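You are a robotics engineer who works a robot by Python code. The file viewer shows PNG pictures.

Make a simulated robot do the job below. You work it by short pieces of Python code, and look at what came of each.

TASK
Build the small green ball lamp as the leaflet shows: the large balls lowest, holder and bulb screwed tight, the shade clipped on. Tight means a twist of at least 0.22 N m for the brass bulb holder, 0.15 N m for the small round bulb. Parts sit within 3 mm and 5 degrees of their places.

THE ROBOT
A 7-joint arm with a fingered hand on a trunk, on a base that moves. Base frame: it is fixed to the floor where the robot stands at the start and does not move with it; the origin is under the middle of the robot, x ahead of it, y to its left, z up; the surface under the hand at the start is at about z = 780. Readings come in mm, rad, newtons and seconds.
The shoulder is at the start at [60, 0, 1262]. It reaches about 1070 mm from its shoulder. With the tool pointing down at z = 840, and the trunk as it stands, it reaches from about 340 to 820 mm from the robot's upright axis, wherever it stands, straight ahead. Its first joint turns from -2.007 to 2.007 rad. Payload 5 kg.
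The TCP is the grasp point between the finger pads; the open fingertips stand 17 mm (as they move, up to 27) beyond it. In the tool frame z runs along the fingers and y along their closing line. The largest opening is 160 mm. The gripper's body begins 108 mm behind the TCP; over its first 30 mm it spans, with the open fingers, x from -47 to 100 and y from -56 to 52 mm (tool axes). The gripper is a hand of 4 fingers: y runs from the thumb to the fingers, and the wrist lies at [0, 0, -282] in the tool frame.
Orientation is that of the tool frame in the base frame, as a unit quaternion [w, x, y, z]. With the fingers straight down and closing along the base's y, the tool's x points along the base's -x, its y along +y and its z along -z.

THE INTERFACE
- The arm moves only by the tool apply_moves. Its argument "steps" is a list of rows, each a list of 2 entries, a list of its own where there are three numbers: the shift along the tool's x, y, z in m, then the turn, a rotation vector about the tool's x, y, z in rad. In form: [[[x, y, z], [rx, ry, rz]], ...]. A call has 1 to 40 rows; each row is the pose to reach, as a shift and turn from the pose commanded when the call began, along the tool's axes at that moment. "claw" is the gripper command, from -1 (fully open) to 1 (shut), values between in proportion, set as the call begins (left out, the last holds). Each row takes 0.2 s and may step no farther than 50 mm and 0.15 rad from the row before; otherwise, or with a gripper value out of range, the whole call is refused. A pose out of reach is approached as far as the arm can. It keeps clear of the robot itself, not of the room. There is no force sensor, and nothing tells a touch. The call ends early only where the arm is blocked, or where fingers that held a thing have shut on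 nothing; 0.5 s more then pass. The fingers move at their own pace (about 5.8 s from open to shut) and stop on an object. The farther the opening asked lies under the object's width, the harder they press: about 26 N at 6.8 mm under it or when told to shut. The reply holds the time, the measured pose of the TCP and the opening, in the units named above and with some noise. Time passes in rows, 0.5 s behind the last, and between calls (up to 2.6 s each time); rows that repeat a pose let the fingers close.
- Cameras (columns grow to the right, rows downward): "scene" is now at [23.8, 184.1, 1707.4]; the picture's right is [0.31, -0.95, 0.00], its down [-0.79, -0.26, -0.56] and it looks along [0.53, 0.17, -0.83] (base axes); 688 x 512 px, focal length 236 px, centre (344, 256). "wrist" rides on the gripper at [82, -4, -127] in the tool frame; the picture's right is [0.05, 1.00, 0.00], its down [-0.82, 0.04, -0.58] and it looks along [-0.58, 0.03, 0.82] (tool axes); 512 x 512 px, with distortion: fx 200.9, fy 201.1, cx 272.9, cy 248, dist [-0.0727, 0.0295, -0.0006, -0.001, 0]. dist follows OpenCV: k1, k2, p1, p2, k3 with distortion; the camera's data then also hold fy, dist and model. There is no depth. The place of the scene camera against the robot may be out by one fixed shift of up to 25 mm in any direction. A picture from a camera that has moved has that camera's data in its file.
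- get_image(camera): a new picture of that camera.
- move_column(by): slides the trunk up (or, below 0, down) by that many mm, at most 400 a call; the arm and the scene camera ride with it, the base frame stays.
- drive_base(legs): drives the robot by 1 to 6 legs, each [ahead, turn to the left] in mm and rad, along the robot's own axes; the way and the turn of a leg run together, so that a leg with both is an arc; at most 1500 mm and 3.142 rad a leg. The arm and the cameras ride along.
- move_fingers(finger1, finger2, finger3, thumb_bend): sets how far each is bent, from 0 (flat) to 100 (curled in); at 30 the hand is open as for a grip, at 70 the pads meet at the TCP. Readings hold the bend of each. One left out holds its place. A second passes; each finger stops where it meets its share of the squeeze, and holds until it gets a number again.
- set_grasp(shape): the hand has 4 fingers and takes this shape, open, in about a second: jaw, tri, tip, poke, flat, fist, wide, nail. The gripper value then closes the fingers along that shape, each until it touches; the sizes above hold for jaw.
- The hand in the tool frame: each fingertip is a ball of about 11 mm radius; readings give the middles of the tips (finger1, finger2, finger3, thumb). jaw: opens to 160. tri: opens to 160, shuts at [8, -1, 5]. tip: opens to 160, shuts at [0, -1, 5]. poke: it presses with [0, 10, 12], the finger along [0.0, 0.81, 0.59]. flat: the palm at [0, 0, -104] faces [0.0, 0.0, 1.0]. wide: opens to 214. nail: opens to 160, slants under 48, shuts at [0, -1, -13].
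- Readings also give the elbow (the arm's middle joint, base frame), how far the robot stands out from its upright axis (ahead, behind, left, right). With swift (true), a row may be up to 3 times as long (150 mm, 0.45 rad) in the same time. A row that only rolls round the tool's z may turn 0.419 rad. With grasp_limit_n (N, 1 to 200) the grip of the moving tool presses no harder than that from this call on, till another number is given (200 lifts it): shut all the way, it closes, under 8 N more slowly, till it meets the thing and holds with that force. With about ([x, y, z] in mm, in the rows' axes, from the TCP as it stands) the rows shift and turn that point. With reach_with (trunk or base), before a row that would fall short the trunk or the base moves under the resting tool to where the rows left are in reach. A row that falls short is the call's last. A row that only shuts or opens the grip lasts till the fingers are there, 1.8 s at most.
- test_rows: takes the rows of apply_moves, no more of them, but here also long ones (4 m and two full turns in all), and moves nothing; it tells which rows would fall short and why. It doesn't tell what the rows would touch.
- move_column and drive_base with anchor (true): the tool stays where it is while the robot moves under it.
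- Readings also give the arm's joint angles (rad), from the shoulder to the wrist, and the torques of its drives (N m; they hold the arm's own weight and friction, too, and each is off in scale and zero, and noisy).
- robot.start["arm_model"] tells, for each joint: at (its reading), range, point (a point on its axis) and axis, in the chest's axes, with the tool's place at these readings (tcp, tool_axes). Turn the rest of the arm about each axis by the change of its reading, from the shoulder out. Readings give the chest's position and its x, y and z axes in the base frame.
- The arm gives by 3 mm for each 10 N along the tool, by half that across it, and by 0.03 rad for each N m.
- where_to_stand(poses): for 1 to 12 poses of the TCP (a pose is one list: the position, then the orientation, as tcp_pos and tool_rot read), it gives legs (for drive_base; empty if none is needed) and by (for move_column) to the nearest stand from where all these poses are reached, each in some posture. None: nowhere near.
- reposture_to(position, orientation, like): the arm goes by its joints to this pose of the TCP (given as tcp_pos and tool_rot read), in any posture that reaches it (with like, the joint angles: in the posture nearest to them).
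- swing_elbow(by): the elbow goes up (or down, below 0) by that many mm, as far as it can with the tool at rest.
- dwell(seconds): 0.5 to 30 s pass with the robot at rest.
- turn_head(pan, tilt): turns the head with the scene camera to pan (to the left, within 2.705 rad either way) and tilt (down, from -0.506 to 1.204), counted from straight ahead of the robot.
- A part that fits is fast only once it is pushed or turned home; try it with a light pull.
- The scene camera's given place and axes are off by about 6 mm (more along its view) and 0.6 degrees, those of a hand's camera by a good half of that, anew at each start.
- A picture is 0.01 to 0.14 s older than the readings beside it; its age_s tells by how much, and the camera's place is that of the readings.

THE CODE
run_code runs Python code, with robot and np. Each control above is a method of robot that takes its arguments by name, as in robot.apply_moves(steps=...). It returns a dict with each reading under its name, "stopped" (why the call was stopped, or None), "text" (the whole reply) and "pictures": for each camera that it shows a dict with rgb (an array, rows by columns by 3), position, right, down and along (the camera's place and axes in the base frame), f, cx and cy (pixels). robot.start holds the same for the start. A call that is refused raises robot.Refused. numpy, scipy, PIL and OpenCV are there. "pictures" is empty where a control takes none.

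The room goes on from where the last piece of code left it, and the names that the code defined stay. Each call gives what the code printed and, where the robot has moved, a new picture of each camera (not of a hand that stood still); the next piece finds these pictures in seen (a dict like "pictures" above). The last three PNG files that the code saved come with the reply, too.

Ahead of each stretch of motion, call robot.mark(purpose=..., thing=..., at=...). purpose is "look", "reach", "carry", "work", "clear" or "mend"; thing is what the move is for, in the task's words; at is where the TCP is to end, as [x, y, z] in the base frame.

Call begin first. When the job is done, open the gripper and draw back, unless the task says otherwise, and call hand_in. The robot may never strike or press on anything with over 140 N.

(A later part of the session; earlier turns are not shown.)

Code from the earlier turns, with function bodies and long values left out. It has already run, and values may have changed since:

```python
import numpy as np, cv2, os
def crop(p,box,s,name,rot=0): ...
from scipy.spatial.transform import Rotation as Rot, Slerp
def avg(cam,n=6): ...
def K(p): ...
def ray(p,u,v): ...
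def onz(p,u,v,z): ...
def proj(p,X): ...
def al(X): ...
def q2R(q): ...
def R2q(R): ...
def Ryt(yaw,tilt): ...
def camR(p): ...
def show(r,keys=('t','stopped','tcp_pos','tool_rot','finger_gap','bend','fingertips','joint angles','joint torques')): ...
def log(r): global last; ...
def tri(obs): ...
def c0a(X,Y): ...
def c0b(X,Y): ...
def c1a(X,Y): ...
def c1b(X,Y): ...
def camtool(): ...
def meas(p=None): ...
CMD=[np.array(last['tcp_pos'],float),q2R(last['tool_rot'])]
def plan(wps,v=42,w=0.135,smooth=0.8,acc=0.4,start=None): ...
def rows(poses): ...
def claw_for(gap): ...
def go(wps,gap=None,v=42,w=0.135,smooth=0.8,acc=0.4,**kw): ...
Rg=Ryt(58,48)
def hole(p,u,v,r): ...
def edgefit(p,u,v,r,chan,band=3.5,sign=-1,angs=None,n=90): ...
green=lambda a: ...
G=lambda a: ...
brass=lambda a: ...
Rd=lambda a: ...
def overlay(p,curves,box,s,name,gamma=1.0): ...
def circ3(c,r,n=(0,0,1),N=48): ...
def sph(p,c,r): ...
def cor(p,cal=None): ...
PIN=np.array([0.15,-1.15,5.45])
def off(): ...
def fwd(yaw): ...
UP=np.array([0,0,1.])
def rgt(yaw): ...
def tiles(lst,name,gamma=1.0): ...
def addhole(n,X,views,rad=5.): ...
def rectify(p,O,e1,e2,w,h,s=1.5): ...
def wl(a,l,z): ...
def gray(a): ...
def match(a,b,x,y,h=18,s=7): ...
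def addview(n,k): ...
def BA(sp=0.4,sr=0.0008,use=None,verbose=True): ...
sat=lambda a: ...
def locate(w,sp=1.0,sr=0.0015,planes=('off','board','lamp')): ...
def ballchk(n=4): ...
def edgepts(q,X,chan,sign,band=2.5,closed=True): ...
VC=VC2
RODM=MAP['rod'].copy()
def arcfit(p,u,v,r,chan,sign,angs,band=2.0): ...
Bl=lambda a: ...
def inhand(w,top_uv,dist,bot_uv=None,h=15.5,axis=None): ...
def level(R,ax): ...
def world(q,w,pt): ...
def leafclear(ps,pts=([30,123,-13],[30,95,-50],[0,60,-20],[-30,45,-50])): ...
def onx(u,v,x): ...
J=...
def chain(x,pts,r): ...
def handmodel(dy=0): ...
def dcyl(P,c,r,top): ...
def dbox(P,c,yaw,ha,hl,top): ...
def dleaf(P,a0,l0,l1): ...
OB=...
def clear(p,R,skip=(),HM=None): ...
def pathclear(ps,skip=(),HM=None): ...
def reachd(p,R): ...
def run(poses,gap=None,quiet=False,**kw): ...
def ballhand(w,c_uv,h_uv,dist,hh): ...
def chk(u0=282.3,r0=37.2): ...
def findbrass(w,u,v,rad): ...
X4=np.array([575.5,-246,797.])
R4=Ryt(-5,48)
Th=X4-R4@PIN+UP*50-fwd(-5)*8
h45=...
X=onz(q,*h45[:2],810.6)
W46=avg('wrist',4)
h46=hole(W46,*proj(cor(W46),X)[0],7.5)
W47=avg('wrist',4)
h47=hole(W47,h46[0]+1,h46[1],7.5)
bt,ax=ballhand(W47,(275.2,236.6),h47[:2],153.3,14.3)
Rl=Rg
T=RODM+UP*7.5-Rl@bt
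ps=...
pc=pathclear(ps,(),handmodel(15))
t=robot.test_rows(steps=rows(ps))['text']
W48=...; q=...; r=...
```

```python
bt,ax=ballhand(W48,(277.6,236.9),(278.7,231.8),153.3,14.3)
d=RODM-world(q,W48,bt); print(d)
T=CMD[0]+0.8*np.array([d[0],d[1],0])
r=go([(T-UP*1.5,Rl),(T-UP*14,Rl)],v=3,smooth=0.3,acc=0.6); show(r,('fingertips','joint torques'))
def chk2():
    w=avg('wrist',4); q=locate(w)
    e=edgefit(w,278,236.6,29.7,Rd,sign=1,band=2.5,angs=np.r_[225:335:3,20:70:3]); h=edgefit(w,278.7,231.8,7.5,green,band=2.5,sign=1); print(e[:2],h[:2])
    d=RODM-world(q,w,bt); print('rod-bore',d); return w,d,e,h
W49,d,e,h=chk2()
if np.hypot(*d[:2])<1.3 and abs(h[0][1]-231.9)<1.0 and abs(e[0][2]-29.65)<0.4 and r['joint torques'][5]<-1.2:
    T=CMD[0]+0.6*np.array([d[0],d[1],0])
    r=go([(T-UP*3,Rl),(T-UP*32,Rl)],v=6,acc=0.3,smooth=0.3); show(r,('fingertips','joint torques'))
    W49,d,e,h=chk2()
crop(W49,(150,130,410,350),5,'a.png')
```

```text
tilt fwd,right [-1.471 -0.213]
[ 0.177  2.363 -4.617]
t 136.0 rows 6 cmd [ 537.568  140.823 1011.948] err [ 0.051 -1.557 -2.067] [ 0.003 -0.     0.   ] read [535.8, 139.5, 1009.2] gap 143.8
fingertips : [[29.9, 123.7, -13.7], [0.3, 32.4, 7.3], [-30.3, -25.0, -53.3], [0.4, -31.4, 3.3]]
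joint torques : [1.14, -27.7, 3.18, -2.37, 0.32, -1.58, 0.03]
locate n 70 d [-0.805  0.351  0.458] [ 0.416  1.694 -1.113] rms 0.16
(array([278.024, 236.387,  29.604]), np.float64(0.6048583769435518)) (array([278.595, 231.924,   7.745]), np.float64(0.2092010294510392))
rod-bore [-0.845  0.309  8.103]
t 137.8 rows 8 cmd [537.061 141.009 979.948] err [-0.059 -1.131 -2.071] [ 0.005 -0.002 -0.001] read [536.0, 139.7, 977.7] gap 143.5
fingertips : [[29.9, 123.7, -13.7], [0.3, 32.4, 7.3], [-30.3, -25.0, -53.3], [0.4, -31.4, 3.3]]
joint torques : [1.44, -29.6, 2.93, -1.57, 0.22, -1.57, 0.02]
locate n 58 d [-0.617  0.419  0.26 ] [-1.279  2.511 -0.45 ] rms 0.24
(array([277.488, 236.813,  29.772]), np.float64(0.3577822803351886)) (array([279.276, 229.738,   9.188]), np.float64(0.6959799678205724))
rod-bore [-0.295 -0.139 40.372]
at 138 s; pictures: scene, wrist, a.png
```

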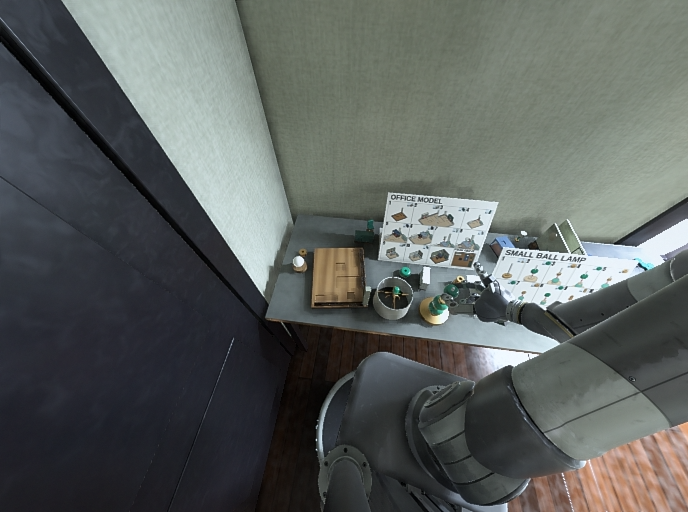

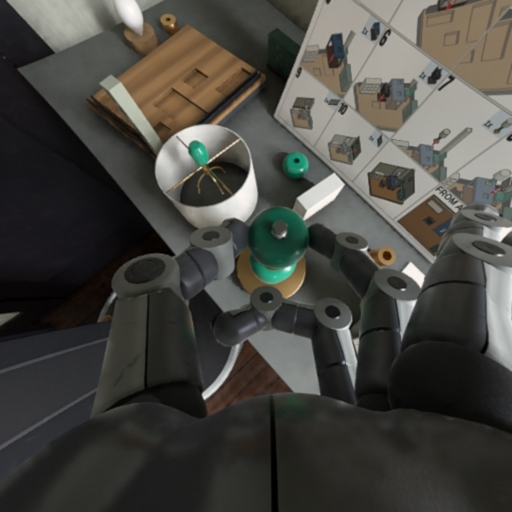

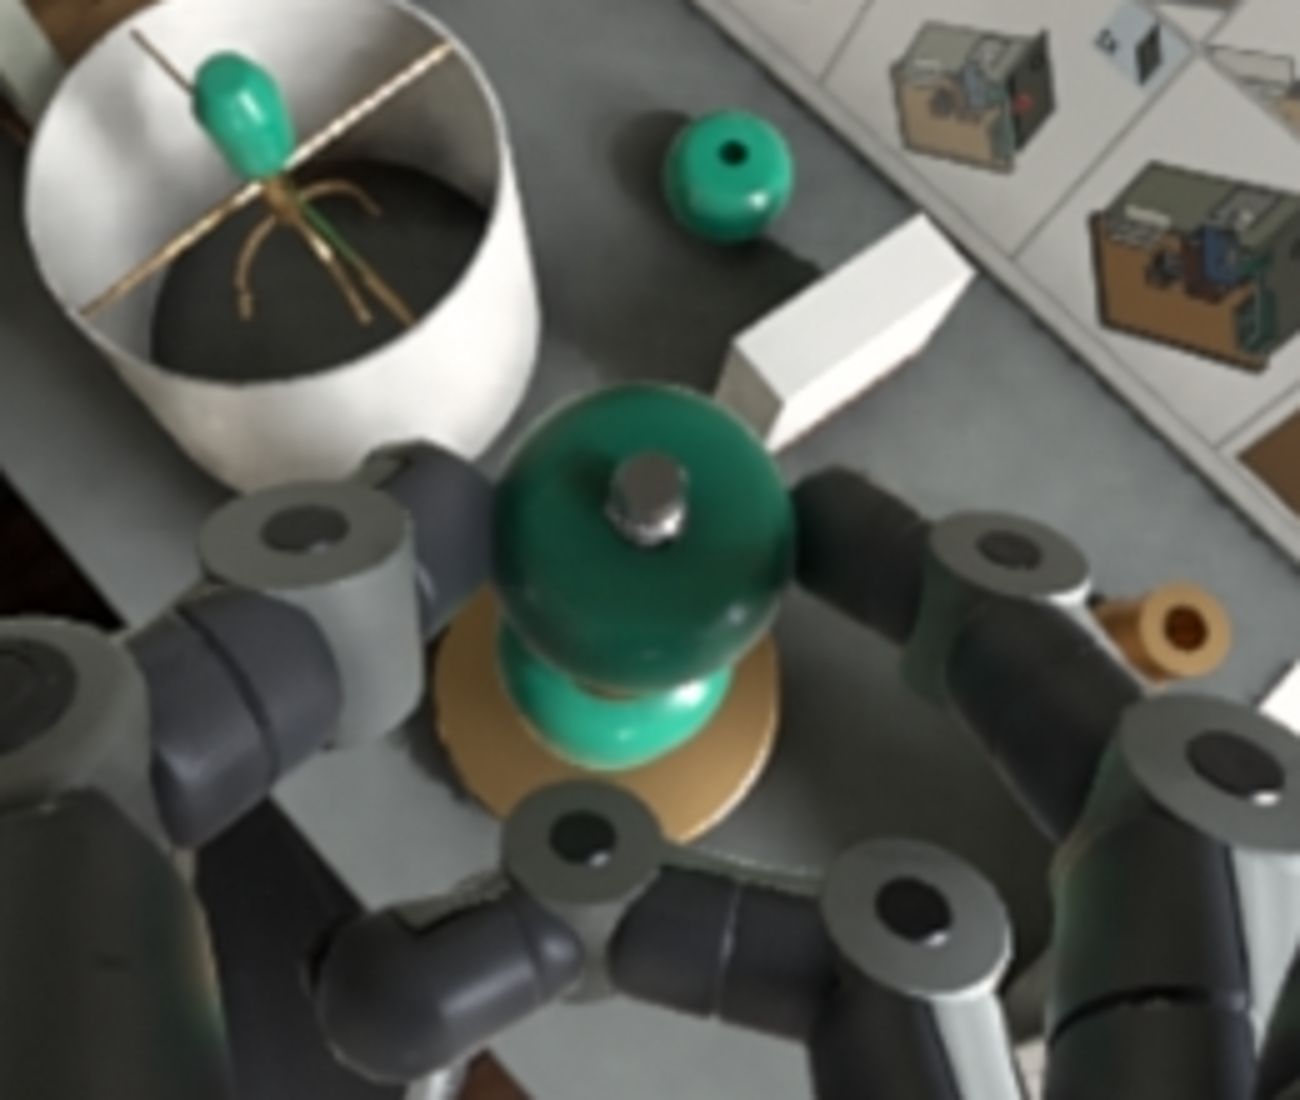

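```python
r=go([(CMD[0]-UP*48.5,Rl)],v=10,acc=0.25); show(r,('fingertips','joint torques'))
W50=avg('wrist',3)
robot.mark(purpose='clear',thing='small ball',at=CMD[0].tolist())
r=log(robot.move_fingers(finger2=54,thumb_bend=55)); show(r,('bend','fingertips','joint torques'))
W51=avg('wrist',4)
tiles([(W50,278,238,40,8),(W51,278,238,40,8)],'a.png',0.7)
STACK=942
def fing(x,y):
    return chain(x,[(y,np.interp(y,[90,123.7],[6.5,-13.7])),(np.interp(y,[29,46.7,90,123.7],[45,62,94,109.4]),np.interp(y,[29,46.7,90,123.7],[-15,-16.6,-20,-33])),(np.interp(y,[29,46.7,90,123.7],[58,66.4,80,80]),np.interp(y,[29,46.7,90,123.7],[-55,-58,-64,-65])),(42,-115)],13.5)
def curled(x): return chain(x,[(-25,-53),J['f3d'][1:],J['f3m'][1:],(42,-115)],13.5)
def hm(shape,gap):
    y=gap/2+11; dy=49-(gap/2+13)
    S=fing(0,y)+chain(0,[(-49+dy,4),J['td'][1:]+[dy*.9,0],J['tm'][1:]+[dy*.6,0],(-42,-115)],16)
    if shape=='jaw': S+=fing(30,y)+fing(-30,y)
    if shape=='tip': S+=fing(30,123.7)+fing(-30,123.7)
    if shape=='now': S+=fing(30,123.7)+curled(-30)
    if shape=='f1': S+=fing(30,y+6)+curled(-30)
    if shape=='cc': S+=curled(30)+curled(-30)
    for x in (-32,0,32):
        for y in (-38,0,34):
            for z in (-124,-155): S.append([x,y,z,19])
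    return np.array(S+[[85,-4,-135,25],[0,0,-200,52],[0,0,-250,52],[0,0,-290,58]])
for n,X,gap,sk in [('s2',(616.5,741,795),48,('s2',)),('b3',(672,282,796.5),62,('b3',)),('holder',(701.5,64,815),45,('holder','b3')),('bulb',(545.7,723.6,835),62,('bulb','stand','s2'))]:
    for shape,tl in [('jaw',(0,)),('tip',(0,)),('now',(0,20,35)),('f1',(20,35,48)),('cc',(0,30))]:
        for t in tl:
            res=[]
            for y in range(-180,180,5):
                R=Ryt(y,t); p=np.array(X)-R@PIN
                if reachd(p+UP*20,R)<750: res.append((clear(p,R,sk,hm(shape,gap))[0],y))
            res.sort(reverse=True); print(n,shape,t,[(c[0],c[1],y) for c,y in res[:5]])
```

```text
t 139.7 rows 8 cmd [537.061 141.009 931.448] err [-1.277 -1.908 -0.62 ] [ 0.005 -0.004  0.002] read [535.6, 140.9, 930.8] gap 143.5
fingertips : [[29.9, 123.7, -13.7], [0.3, 32.4, 7.3], [-30.3, -25.0, -53.3], [0.4, -31.4, 3.3]]
joint torques : [1.9, -28.19, 1.89, -0.22, 0.0, -0.12, 0.04]
bend : [1.0, 54.0, 100.0, 54.0]
fingertips : [[29.9, 123.7, -13.7], [0.7, 41.6, 5.4], [-30.3, -25.0, -53.3], [0.4, -43.7, 3.6]]
joint torques : [1.24, -31.08, 3.51, -0.64, 0.08, -1.62, 0.0]
s2 jaw 0 [(7, 'stand', 155), (7, 'board', 160), (5, 'board', 165), (4, 'stand', 150), (3, 'board', 170)]
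s2 tip 0 [(5, 'stand', 55), (3, 'wallL', 150), (3, 'board', 50), (2, 'wallL', -125), (2, 'stand', 60)]
s2 now 0 [(5, 'bulb', -125), (4, 'board', -130), (3, 'wallL', 150), (2, 'board', -135), (0, 'stand', 145)]
s2 now 20 [(-3, 'stand', 135), (-5, 'stand', 130), (-8, 'stand', 125), (-9, 'bulb', 15), (-10, 'bulb', 60)]
s2 now 35 [(-6, 'board', 130), (-7, 'board', 125), (-9, 'stand', 120), (-11, 'stand', 115), (-14, 'stand', 110)]
s2 f1 20 [(-3, 'stand', 135), (-5, 'stand', 130), (-8, 'stand', 125), (-9, 'bulb', 15), (-10, 'bulb', 60)]
s2 f1 35 [(-6, 'board', 130), (-7, 'board', 125), (-9, 'stand', 120), (-11, 'stand', 115), (-14, 'stand', 110)]
s2 f1 48 [(-16, 'board', 110), (-16, 'board', 105), (-17, 'stand', 100), (-17, 'board', 125), (-17, 'board', 120)]
s2 cc 0 [(2, 'board', 175), (1, 'bulb', 170), (0, 'stand', 145), (0, 'bulb', 165), (0, 'bulb', 160)]
s2 cc 30 [(-4, 'stand', 130), (-7, 'stand', 125), (-10, 'stand', 120), (-12, 'stand', 115), (-13, 'bulb', 55)]
b3 jaw 0 [(3, 'wbox', -145), (1, 'shade', -140), (0, 'leafO', -105), (-2, 'shade', -110), (-2, 'shade', -135)]
b3 tip 0 [(-2, 'shade', -145), (-3, 'wbox', -150), (-7, 'wbox', 25), (-7, 'wbox', 20), (-7, 'wbox', -155)]
b3 now 0 [(-2, 'shade', -145), (-3, 'wbox', -150), (-3, 'leafO', -60), (-4, 'wbox', 155), (-4, 'wbox', -55)]
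b3 now 20 [(9, 'leafO', -145), (9, 'leafO', -150), (8, 'wbox', -155), (3, 'wbox', -160), (-1, 'shade', -140)]
b3 now 35 [(-8, 'shade', -60), (-8, 'shade', -65), (-9, 'leafO', 95), (-10, 'leafO', 100), (-10, 'leafO', 90)]
b3 f1 20 [(9, 'leafO', -140), (9, 'leafO', -145), (9, 'leafO', -150), (8, 'wbox', -155), (6, 'shade', -135)]
b3 f1 35 [(-6, 'leafO', -80), (-7, 'shade', -75), (-7, 'leafO', 90), (-7, 'leafO', 85), (-7, 'leafO', -85)]
b3 f1 48 [(-8, 'wbox', 90), (-9, 'wbox', 85), (-9, 'shade', -75), (-9, 'leafO', 95), (-10, 'leafO', -80)]
b3 cc 0 [(13, 'leafO', -135), (10, 'leafO', -130), (8, 'wbox', 50), (8, 'wbox', 45), (8, 'wbox', 40)]
b3 cc 30 [(-5, 'shade', -60), (-5, 'shade', -65), (-5, 'leafO', -120), (-6, 'wbox', 85), (-6, 'shade', -5)]
holder jaw 0 [(0, 'leafL', 175), (0, 'leafL', 170), (0, 'leafL', 165), (0, 'leafL', 160), (0, 'leafL', 155)]
holder tip 0 [(-1, 'leafL', -50), (-1, 'leafL', -80), (-1, 'leafL', -85), (-1, 'leafL', -90), (-2, 'leafL', 40)]
holder now 0 [(0, 'leafL', 160), (0, 'leafL', 155), (0, 'leafL', 150), (0, 'leafL', 145), (0, 'leafL', 140)]
holder now 20 [(14, 'leafL', -20), (14, 'leafL', -75), (14, 'leafL', -80), (13, 'wbox', 160), (13, 'leafL', -25)]
holder now 35 [(26, 'leafO', -80), (23, 'leafO', -85), (23, 'leafL', -75), (21, 'leafO', -90), (20, 'leafO', -95)]
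holder f1 20 [(28, 'leafL', -180), (27, 'leafL', -175), (25, 'leafL', 175), (24, 'leafL', -170), (23, 'leafL', -60)]
holder f1 35 [(29, 'leafO', -65), (28, 'leafO', -70), (28, 'leafO', -75), (26, 'leafO', -80), (23, 'stack', -60)]
holder f1 48 [(10, 'wbox', -75), (10, 'wbox', -80), (10, 'wbox', -85), (9, 'wbox', -60), (9, 'wbox', -65)]
holder cc 0 [(0, 'leafL', 175), (0, 'leafL', 170), (0, 'leafL', 165), (0, 'leafL', 160), (0, 'leafL', 155)]
holder cc 30 [(29, 'leafO', -65), (29, 'leafO', -70), (28, 'stack', -60), (28, 'leafO', -75), (27, 'leafO', -80)]
bulb jaw 0 [(43, 'board', -85), (42, 'board', -90), (39, 'board', -80), (39, 'board', -95), (36, 'wallL', 140)]
bulb tip 0 [(51, 'board', -75), (48, 'board', -70), (48, 'board', -80), (45, 'board', -85), (42, 'board', -90)]
bulb now 0 [(51, 'board', -75), (48, 'board', -70), (48, 'board', -80), (45, 'board', -85), (42, 'board', -90)]
bulb now 20 [(49, 'board', 105), (48, 'board', 120), (48, 'board', 115), (48, 'board', 110), (47, 'board', 100)]
bulb now 35 [(36, 'board', 90), (36, 'board', 85), (35, 'board', 135), (35, 'board', 130), (35, 'board', 105)]
bulb f1 20 [(49, 'board', 105), (48, 'board', 120), (48, 'board', 115), (48, 'board', 110), (47, 'board', 100)]
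bulb f1 35 [(36, 'board', 90), (36, 'board', 85), (35, 'board', 135), (35, 'board', 130), (35, 'board', 105)]
bulb f1 48 [(26, 'board', 65), (25, 'board', 80), (25, 'board', 75), (25, 'board', 70), (24, 'board', 145)]
bulb cc 0 [(55, 'board', -65), (55, 'board', -70), (51, 'board', -60), (51, 'board', -75), (48, 'board', -55)]
bulb cc 30 [(40, 'board', 100), (40, 'board', 95), (39, 'board', 130), (39, 'board', 125), (39, 'board', 120)]
at 141 s; pictures: scene, wrist, a.png
```

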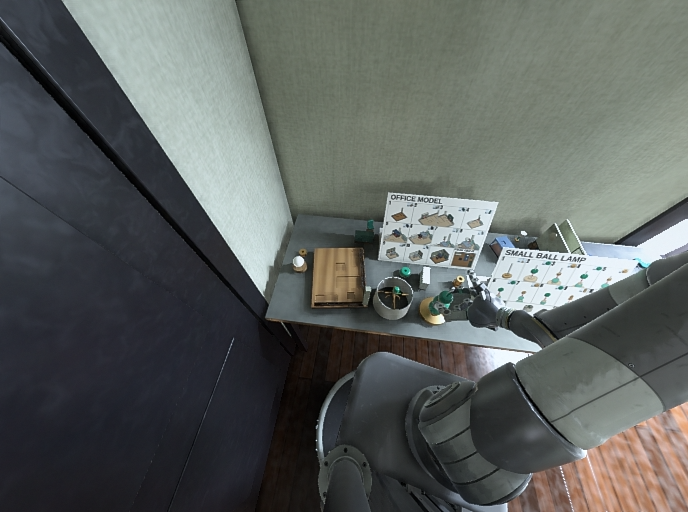

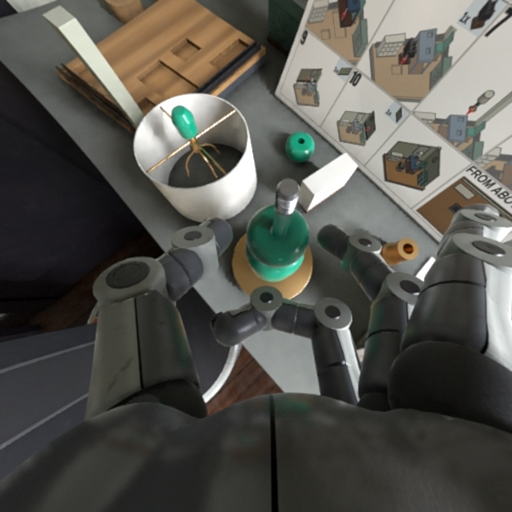

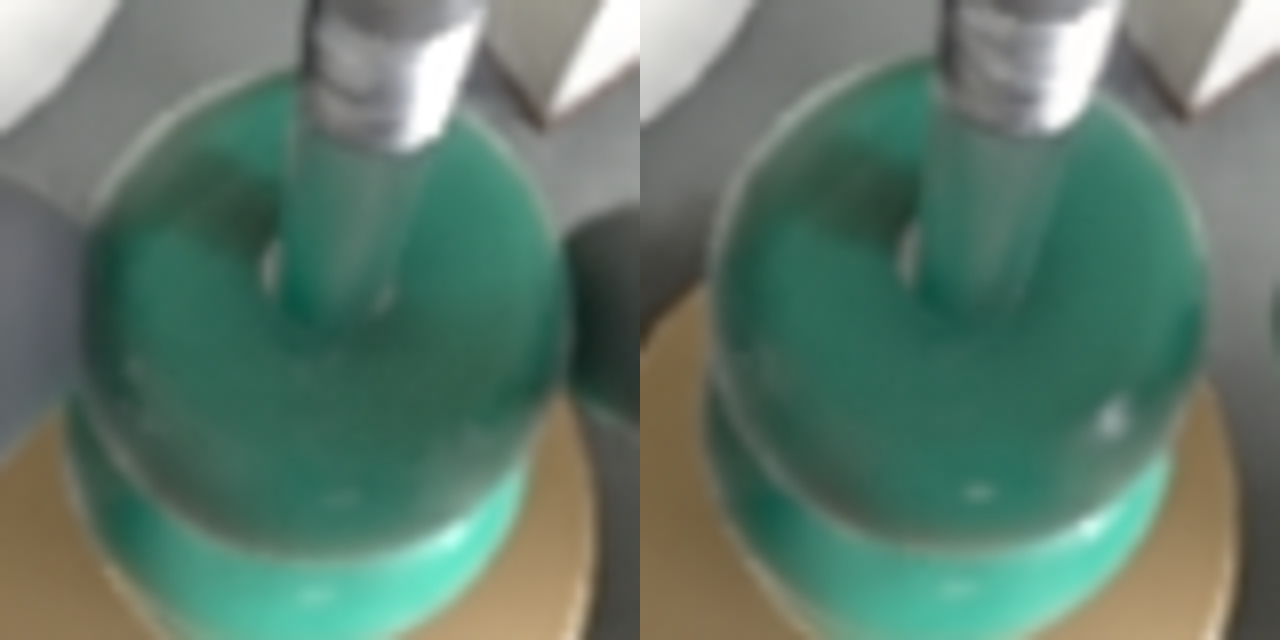

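```python
def cylcurves(q,c,r,z0,z1): return [proj(q,circ3([c[0],c[1],z],r)) for z in (z0,z1)]
bc=np.array([545.7,723.6,835]); 
def boxcurves(q,c,yaw,ha,hl,z):
    P=[np.array([c[0],c[1],z])+a*ha*fwd(yaw)+b*hl*rgt(yaw) for a,b in [(1,1),(1,-1),(-1,-1),(-1,1),(1,1)]]
    return proj(q,np.vstack([np.linspace(a,b,60) for a,b in zip(P[:-1],P[1:])]))
for k,box,s,fn in [('W3',(160,275,300,400),9,'a.png'),('W8',(125,65,225,145),12,'b.png')]:
    q=VC[k]; overlay(q,cylcurves(q,bc,30,782,806)+[sph(q,bc,22),boxcurves(q,(557.5,541.5),21.7,139,110,809)]+cylcurves(q,(617,740.5),17,782,798.5),box,s,fn,0.7)
q=locate(W51); overlay(q,cylcurves(q,(523,301),68,782,880)+[boxcurves(q,(659.5,200),5,38,13,850),boxcurves(q,(659.5,200),5,38,13,783),sph(q,(672,281.3,796.3),24)],(120,80,380,240),5,'c.png',0.8)
```

```text
locate n 38 d [-0.436  0.369  1.146] [-0.397  0.378 -0.359] rms 0.3
at 141 s; pictures: a.png, b.png, c.png
```

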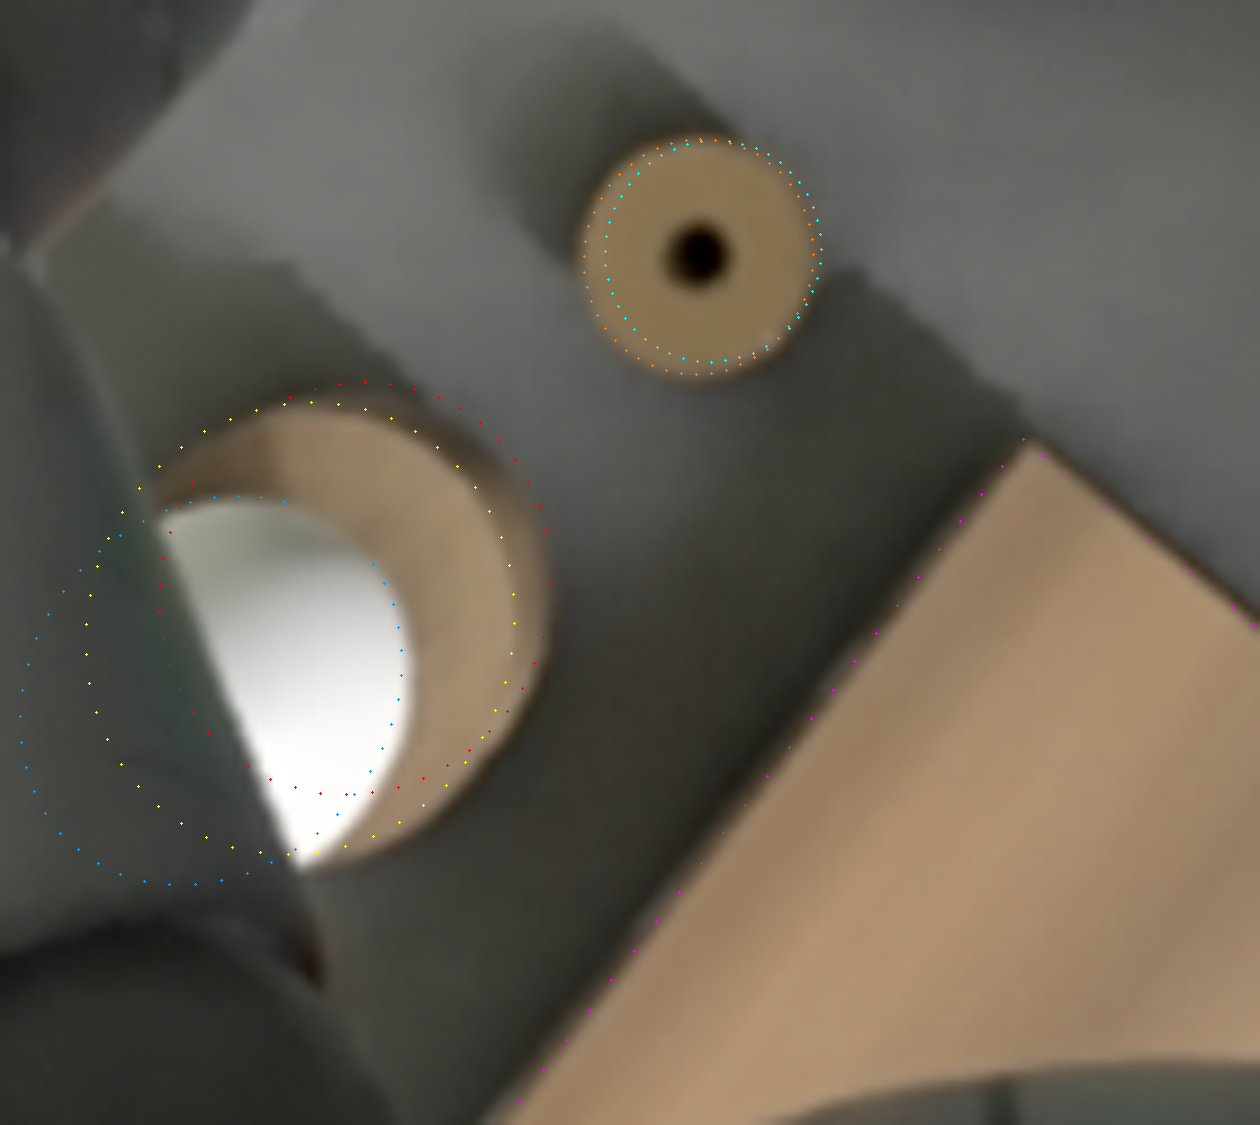

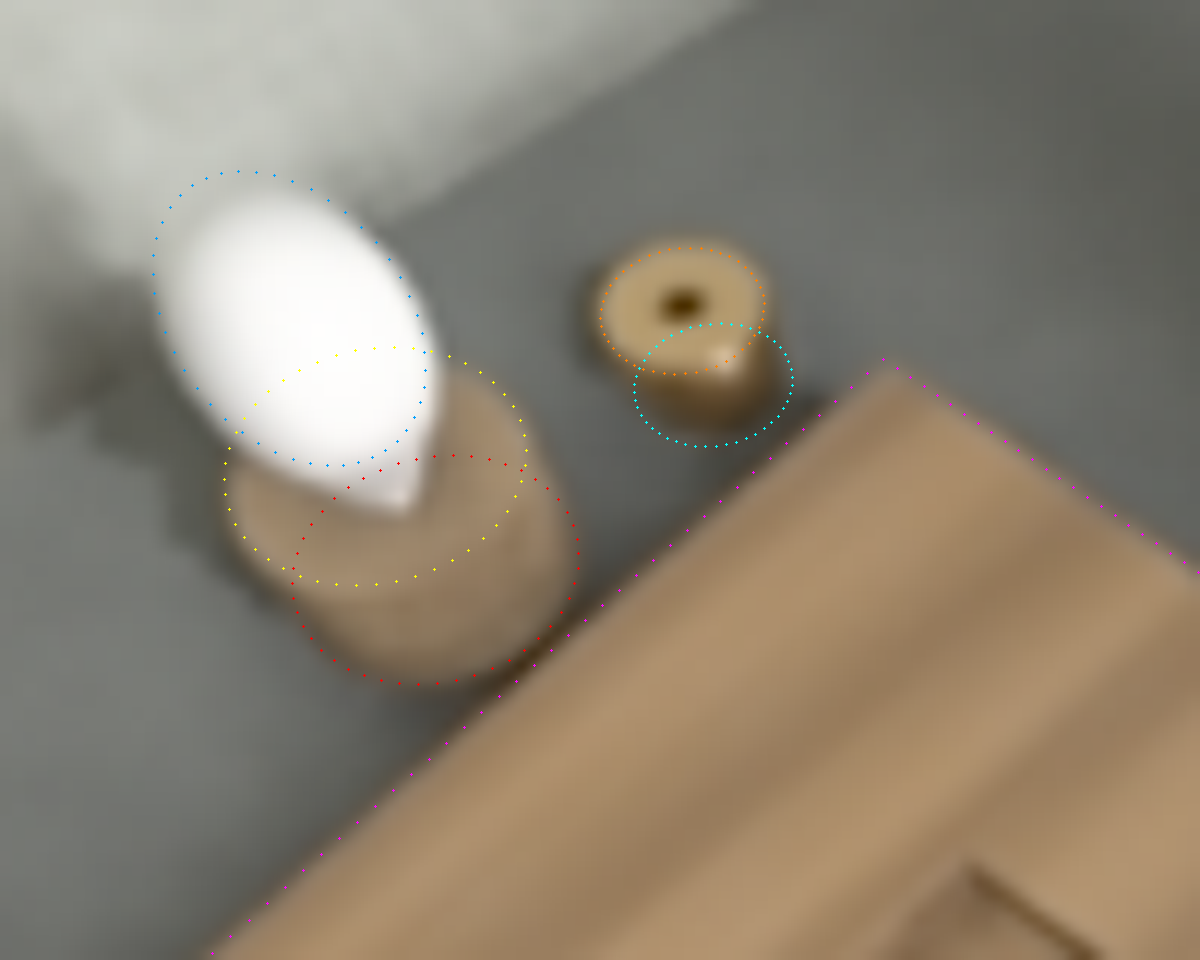

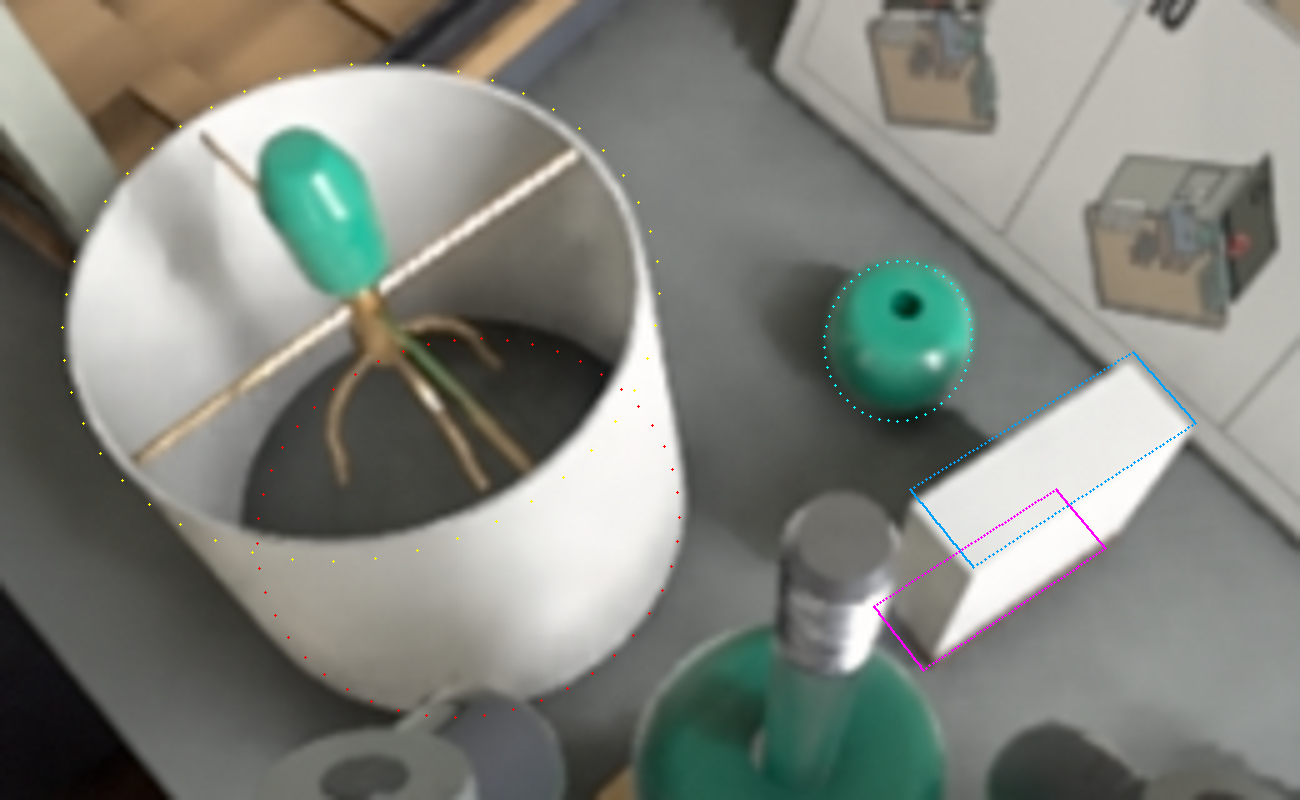

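```python
OB['bulb']=lambda P:np.linalg.norm(P-np.array([546,723,832.]),axis=1)-23
OB['stand']=lambda P:dcyl(P,(546,723),31,805)
OB['shade']=lambda P:np.minimum(dcyl(P,(523,301),66,886),np.minimum(dcyl(P,(523,301),69,850),dcyl(P,(523,301),72,815)))
def Rf(y,t,s=0): return Rot.from_rotvec(fwd(y)*np.radians(s)).as_matrix()@Ryt(y,t)
def scan(n,X,gap,sk,opts):
    for shape,tl,sd in opts:
        res=[]; HM=hm(shape,gap)
        for t in tl:
          for s in sd:
            for y in range(0,360,5):
                R=Rf(y,t,s); p=np.array(X)-R@PIN
                if reachd(p+UP*20,R)<750: res.append((min(clear(p,R,sk,HM)[0],clear(p+UP*20,R,sk,HM)[0]),y,t,s))
        res.sort(reverse=True); print(n,shape,[(c[0],c[1],y,t,s) for c,y,t,s in res[:7]])
scan('s2',(616.5,741,795),48,('s2',),[('jaw',(0,),(0,)),('tip',(-20,-10,0,10,20),(0,)),('now',(-20,-10,0,10,20,30),(0,)),('f1',(0,10,20,30),(0,))])
scan('b3',(672,281.5,796.5),60,('b3',),[('jaw',(0,),(-10,-5,0,5,10)),('tip',(-20,-10,0,10,20),(0,)),('now',(-20,-10,0,10,20),(0,)),('f1',(0,10,20),(0,)),('cc',(-10,0,10),(0,))])
scan('holder',(701.5,64,815),45,('holder','b3'),[('jaw',(-10,0,10),(0,)),('jaw',(0,),(-10,10))])
```

```text
s2 jaw [(10, 'board', 155, 0, 0), (7, 'stand', 150, 0, 0), (7, 'board', 160, 0, 0), (5, 'board', 165, 0, 0), (4, 'stand', 145, 0, 0), (3, 'board', 170, 0, 0), (2, 'board', 175, 0, 0)]
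s2 tip [(7, 'stand', 240, 0, 0), (7, 'board', 55, 0, 0), (6, 'wallL', 150, 10, 0), (6, 'stand', 60, 0, 0), (5, 'stand', 145, 10, 0), (5, 'board', 55, 10, 0), (4, 'stand', 145, 0, 0)]
s2 now [(7, 'stand', 240, 0, 0), (7, 'board', 235, 0, 0), (6, 'wallL', 150, 10, 0), (6, 'stand', 60, 0, 0), (6, 'bulb', 55, 0, 0), (5, 'stand', 145, 10, 0), (4, 'stand', 145, 0, 0)]
s2 f1 [(10, 'board', 155, 0, 0), (8, 'stand', 150, 10, 0), (7, 'stand', 150, 0, 0), (7, 'board', 160, 0, 0), (6, 'stand', 60, 0, 0), (6, 'bulb', 55, 0, 0), (5, 'stand', 145, 10, 0)]
b3 jaw [(8, 'wbox', 220, 0, -10), (8, 'shade', 225, 0, -10), (7, 'shade', 220, 0, -5), (7, 'leafO', 230, 0, -10), (6, 'wbox', 210, 0, 10), (5, 'wbox', 205, 0, 10), (5, 'shade', 225, 0, -5)]
b3 tip [(10, 'leafO', 210, 20, 0), (9, 'leafO', 215, 20, 0), (8, 'wbox', 205, 20, 0), (6, 'wbox', 210, 10, 0), (5, 'shade', 215, 10, 0), (3, 'wbox', 200, 20, 0), (1, 'wbox', 205, 10, 0)]
b3 now [(9, 'leafO', 215, 20, 0), (9, 'leafO', 210, 20, 0), (8, 'wbox', 205, 20, 0), (6, 'wbox', 210, 10, 0), (5, 'shade', 215, 10, 0), (3, 'wbox', 200, 20, 0), (1, 'wbox', 205, 10, 0)]
b3 f1 [(9, 'shade', 215, 10, 0), (9, 'leafO', 220, 20, 0), (9, 'leafO', 215, 20, 0), (9, 'leafO', 210, 20, 0), (8, 'wbox', 205, 20, 0), (7, 'shade', 225, 20, 0), (6, 'wbox', 210, 10, 0)]
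b3 cc [(16, 'leafO', 220, 10, 0), (13, 'wbox', 225, 0, 0), (13, 'leafO', 225, 10, 0), (11, 'wbox', 215, 10, 0), (11, 'leafO', 230, 0, 0), (10, 'leafO', 230, 10, 0), (9, 'wbox', 230, -10, 0)]
holder jaw [(21, 'leafO', 100, -10, 0), (21, 'leafL', 105, -10, 0), (19, 'leafO', 95, -10, 0), (18, 'leafO', 45, -10, 0), (18, 'leafL', 110, -10, 0), (18, 'leafL', 40, -10, 0), (17, 'leafO', 90, -10, 0)]
holder jaw [(25, 'leafL', 330, 0, -10), (25, 'leafL', 180, 0, 10), (23, 'leafL', 325, 0, -10), (22, 'leafO', 175, 0, 10), (22, 'leafL', 335, 0, -10), (22, 'leafL', 185, 0, 10), (20, 'leafO', 170, 0, 10)]
at 141 s; pictures: none, as the robot has not moved
```

```python
def Rzr(az,t,yaw): return Ryt(az,t)@Rot.from_euler('z',-(yaw-az),degrees=True).as_matrix()
Rv=Ryt(155,0); X2=np.array([616.5,741,795.])
Th=X2-Rv@PIN+UP*85
ps=plan([(CMD[0]-fwd(58)*15+UP*50,Rg),(CMD[0]-fwd(58)*8+UP*130,Rg),([580,300,1075],Rzr(42,48,62)),([600,520,1050],Rzr(36,42,95)),([610,690,980],Rzr(44,12,138)),(Th,Rv)],v=42,acc=0.35)
pc=pathclear(ps,('s2',),hm('f1',60)); print(len(ps),pc)
t=robot.test_rows(steps=rows(ps+[(X2-Rv@PIN,Rv)]))['text']; print(t)
if min(pc[1:])[0]>3 and t.startswith('every'):
    robot.mark(purpose='reach',thing='spacer',at=(X2-Rv@PIN).tolist())
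    r=log(robot.move_fingers(finger1=54))
    r=run(ps); show(r,('joint angles','bend','fingertips'))
    r=log(robot.move_fingers(finger1=57,finger2=58,thumb_bend=58)); show(r,('bend','fingertips'))
    W52=avg('wrist',4); crop(W52,(0,0,512,512),2.5,'a.png'); print(proj(cor(W52),X2))
```

```text
24 [(-2, 'stack'), (18, 'stack'), (23, 'rod'), (39, 'rod'), (55, 'rod'), (61, 'rod'), (81, 'rod'), (109, 'rod'), (118, 'post'), (106, 'post'), (104, 'post'), (108, 'post'), (116, 'post'), (127, 'post'), (138, 'post'), (150, 'post'), (165, 'post'), (155, 'bulb'), (131, 'wallL'), (107, 'wallL'), (87, 'wallL'), (65, 'bulb'), (47, 'bulb'), (39, 'bulb')]
would fall short: row 7, 8, 9, 10, 11, 12 (row 7: joint 4 at its end (1 is at the shoulder); short by 20.0 mm and 0.035 rad; another posture of the arm reaches the last pose; with reach_with the robot looks for a place from which the rows are in reach)
fingertips at the last pose, as now bent (base frame): [[640.0, 867.0, 813.0], [632.0, 780.0, 793.0], [631.0, 706.0, 852.0], [596.0, 702.0, 795.0]]
at 141 s; pictures: scene, wrist
```

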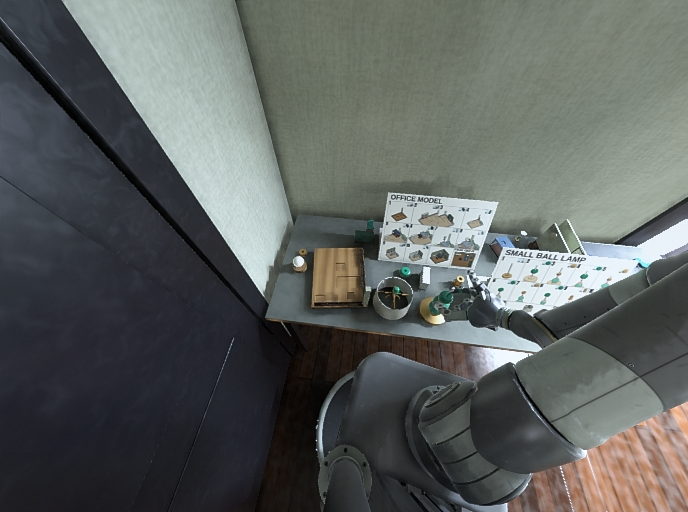

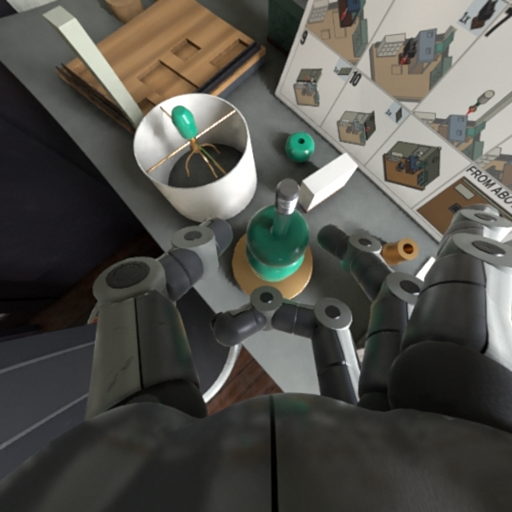

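```python
ps=plan([(CMD[0]-fwd(58)*15+UP*50,Rg),(CMD[0]-fwd(58)*5+UP*125,Rg),([615,300,1070],Rzr(52,46,64)),([650,530,1050],Rzr(36,38,95)),([625,690,980],Rzr(44,12,138)),(Th,Rv)],v=42,acc=0.35)
pc=pathclear(ps,('s2',),hm('f1',60)); print(len(ps),pc)
t=robot.test_rows(steps=rows(ps+[(X2-Rv@PIN,Rv)]))['text']; print(t)
if min(pc[1:])[0]>3 and t.startswith('every'):
    robot.mark(purpose='reach',thing='spacer',at=(X2-Rv@PIN).tolist())
    r=log(robot.move_fingers(finger1=56))
    r=run(ps); show(r,('joint angles','bend','fingertips'))
    r=log(robot.move_fingers(finger1=57,finger2=58,thumb_bend=58)); show(r,('bend','fingertips'))
    W52=avg('wrist',4); crop(W52,(0,0,512,512),2.5,'a.png'); print(proj(cor(W52),X2))
```

```text
24 [(-2, 'stack'), (18, 'stack'), (22, 'rod'), (39, 'rod'), (48, 'rod'), (56, 'rod'), (80, 'rod'), (113, 'rod'), (135, 'knob'), (130, 'post'), (128, 'post'), (130, 'post'), (139, 'post'), (151, 'post'), (161, 'post'), (170, 'post'), (173, 'board'), (161, 'wallL'), (135, 'wallL'), (110, 'wallL'), (89, 'wallL'), (67, 'wallL'), (48, 'bulb'), (39, 'bulb')]
every row is in reach
fingertips at the last pose, as now bent (base frame): [[640.0, 867.0, 813.0], [632.0, 780.0, 793.0], [631.0, 706.0, 852.0], [596.0, 702.0, 795.0]]
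t 147.2 rows 24 cmd [617.122 741.979 885.45 ] err [-2.567  0.002 -2.176] [ 0.002  0.001 -0.002] read [614.4, 742.0, 884.8] gap 72.2
joint angles : [-0.682, 1.272, 0.407, 0.866, -0.792, 1.262, -0.421]
bend : [56.0, 54.0, 100.0, 55.0]
fingertips : [[30.0, 39.5, 7.4], [0.7, 41.6, 5.4], [-30.3, -25.0, -53.3], [0.6, -44.0, 4.0]]
bend : [56.0, 57.0, 100.0, 57.0]
fingertips : [[30.0, 39.5, 7.4], [0.4, 37.1, 5.6], [-30.3, -25.0, -53.3], [-0.1, -39.0, 3.5]]
[[273.66  198.223]]
at 148 s; pictures: scene, wrist, a.png
```

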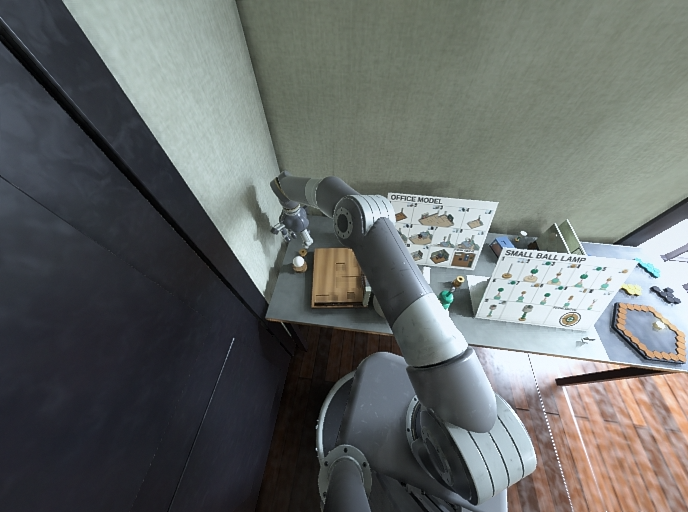

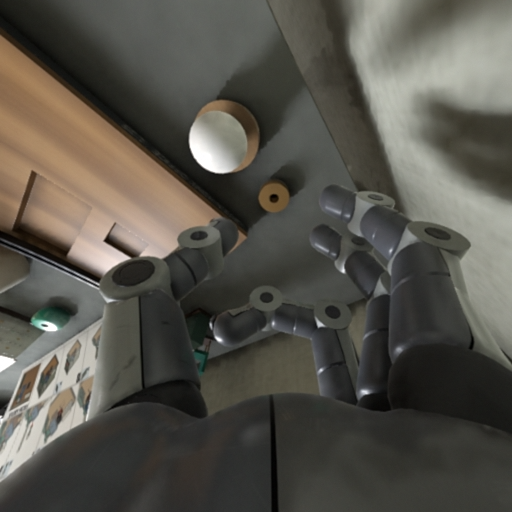

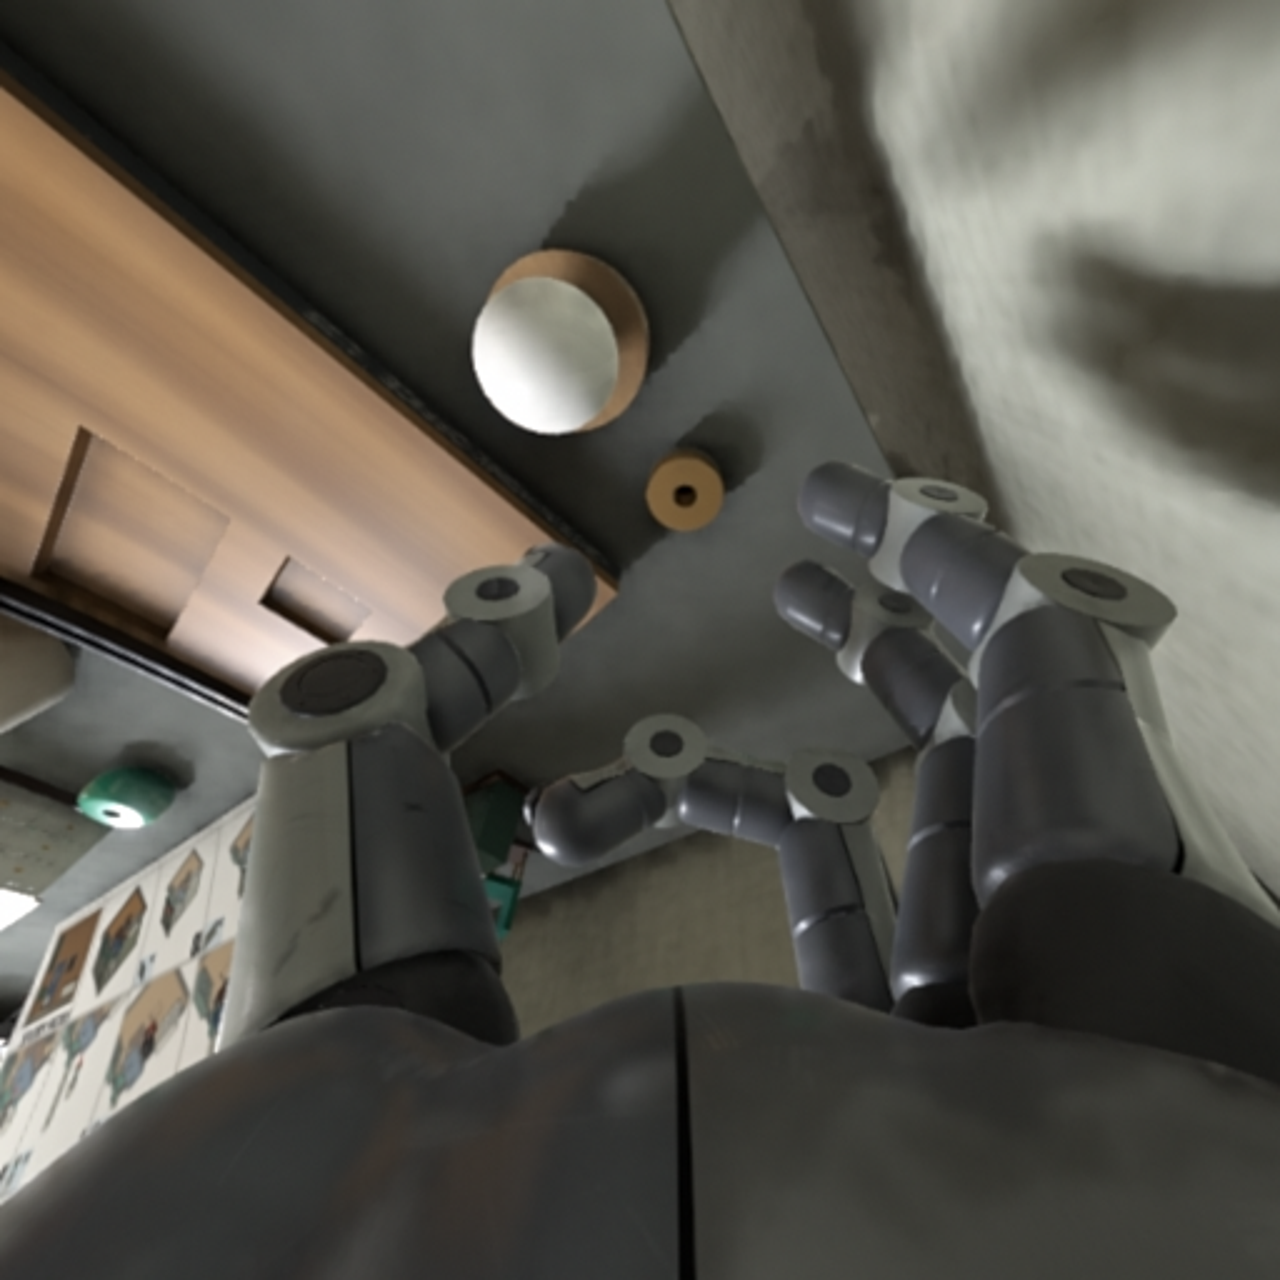

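```python
e,h=findbrass(W52,273.6,197.5,15.3); q=cor(W52); X=onz(q,*h[:2],797); print(X, onz(q,248.5,237,809))
Rv=Ryt(153,5); T=np.array([X[0],X[1],795.5])-Rv@np.array([0.15,0.3,5.45])+off()
ps=plan([(T+UP*22,Rv)],v=22,acc=0.4); print(pathclear(ps+[(T,Rv)],('s2',),hm('f1',52)))
r=run(ps)
W53=avg('wrist',4); q=cor(W53); u,v=proj(q,X)[0]; h=hole(W53,u,v,6); e=edgefit(W53,u,v,20,Rd,angs=np.r_[-10:191:4]); print(h,e[:2])
d=ray(q,*h[:2]); print(q['position']+d*(17*201/e[0][2])/(d@q['along']), onz(q,*h[:2],797))
overlay(W53,cylcurves(q,onz(q,*h[:2],797),17,782.5,797),(190,160,370,290),7,'a.png',0.7)
```

```text
(array([273.44 , 196.558,  15.355]), np.float64(0.17600857761130329)) (273.5572814941406, 198.01885986328125, array([8.613, 9.172]))
[615.51  741.266 797.   ] [644.427 697.422 809.   ]
[(35, 'bulb'), (27, 'bulb'), (21, 'bulb'), (18, 'board'), (14, 'board'), (6, 'board')]
t 149.6 rows 5 cmd [619.356 739.771 823.994] err [-3.006 -0.835 -1.325] [ 0.    -0.001  0.003] read [617.3, 739.0, 822.0] gap 68.9
(276.4908447265625, 224.53384399414062, array([11.191, 12.623])) (array([276.205, 221.895,  20.258]), np.float64(0.31131010121961744))
[615.675 740.615 799.477] [616.694 740.232 797.   ]
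at 150 s; pictures: scene, wrist, a.png
```

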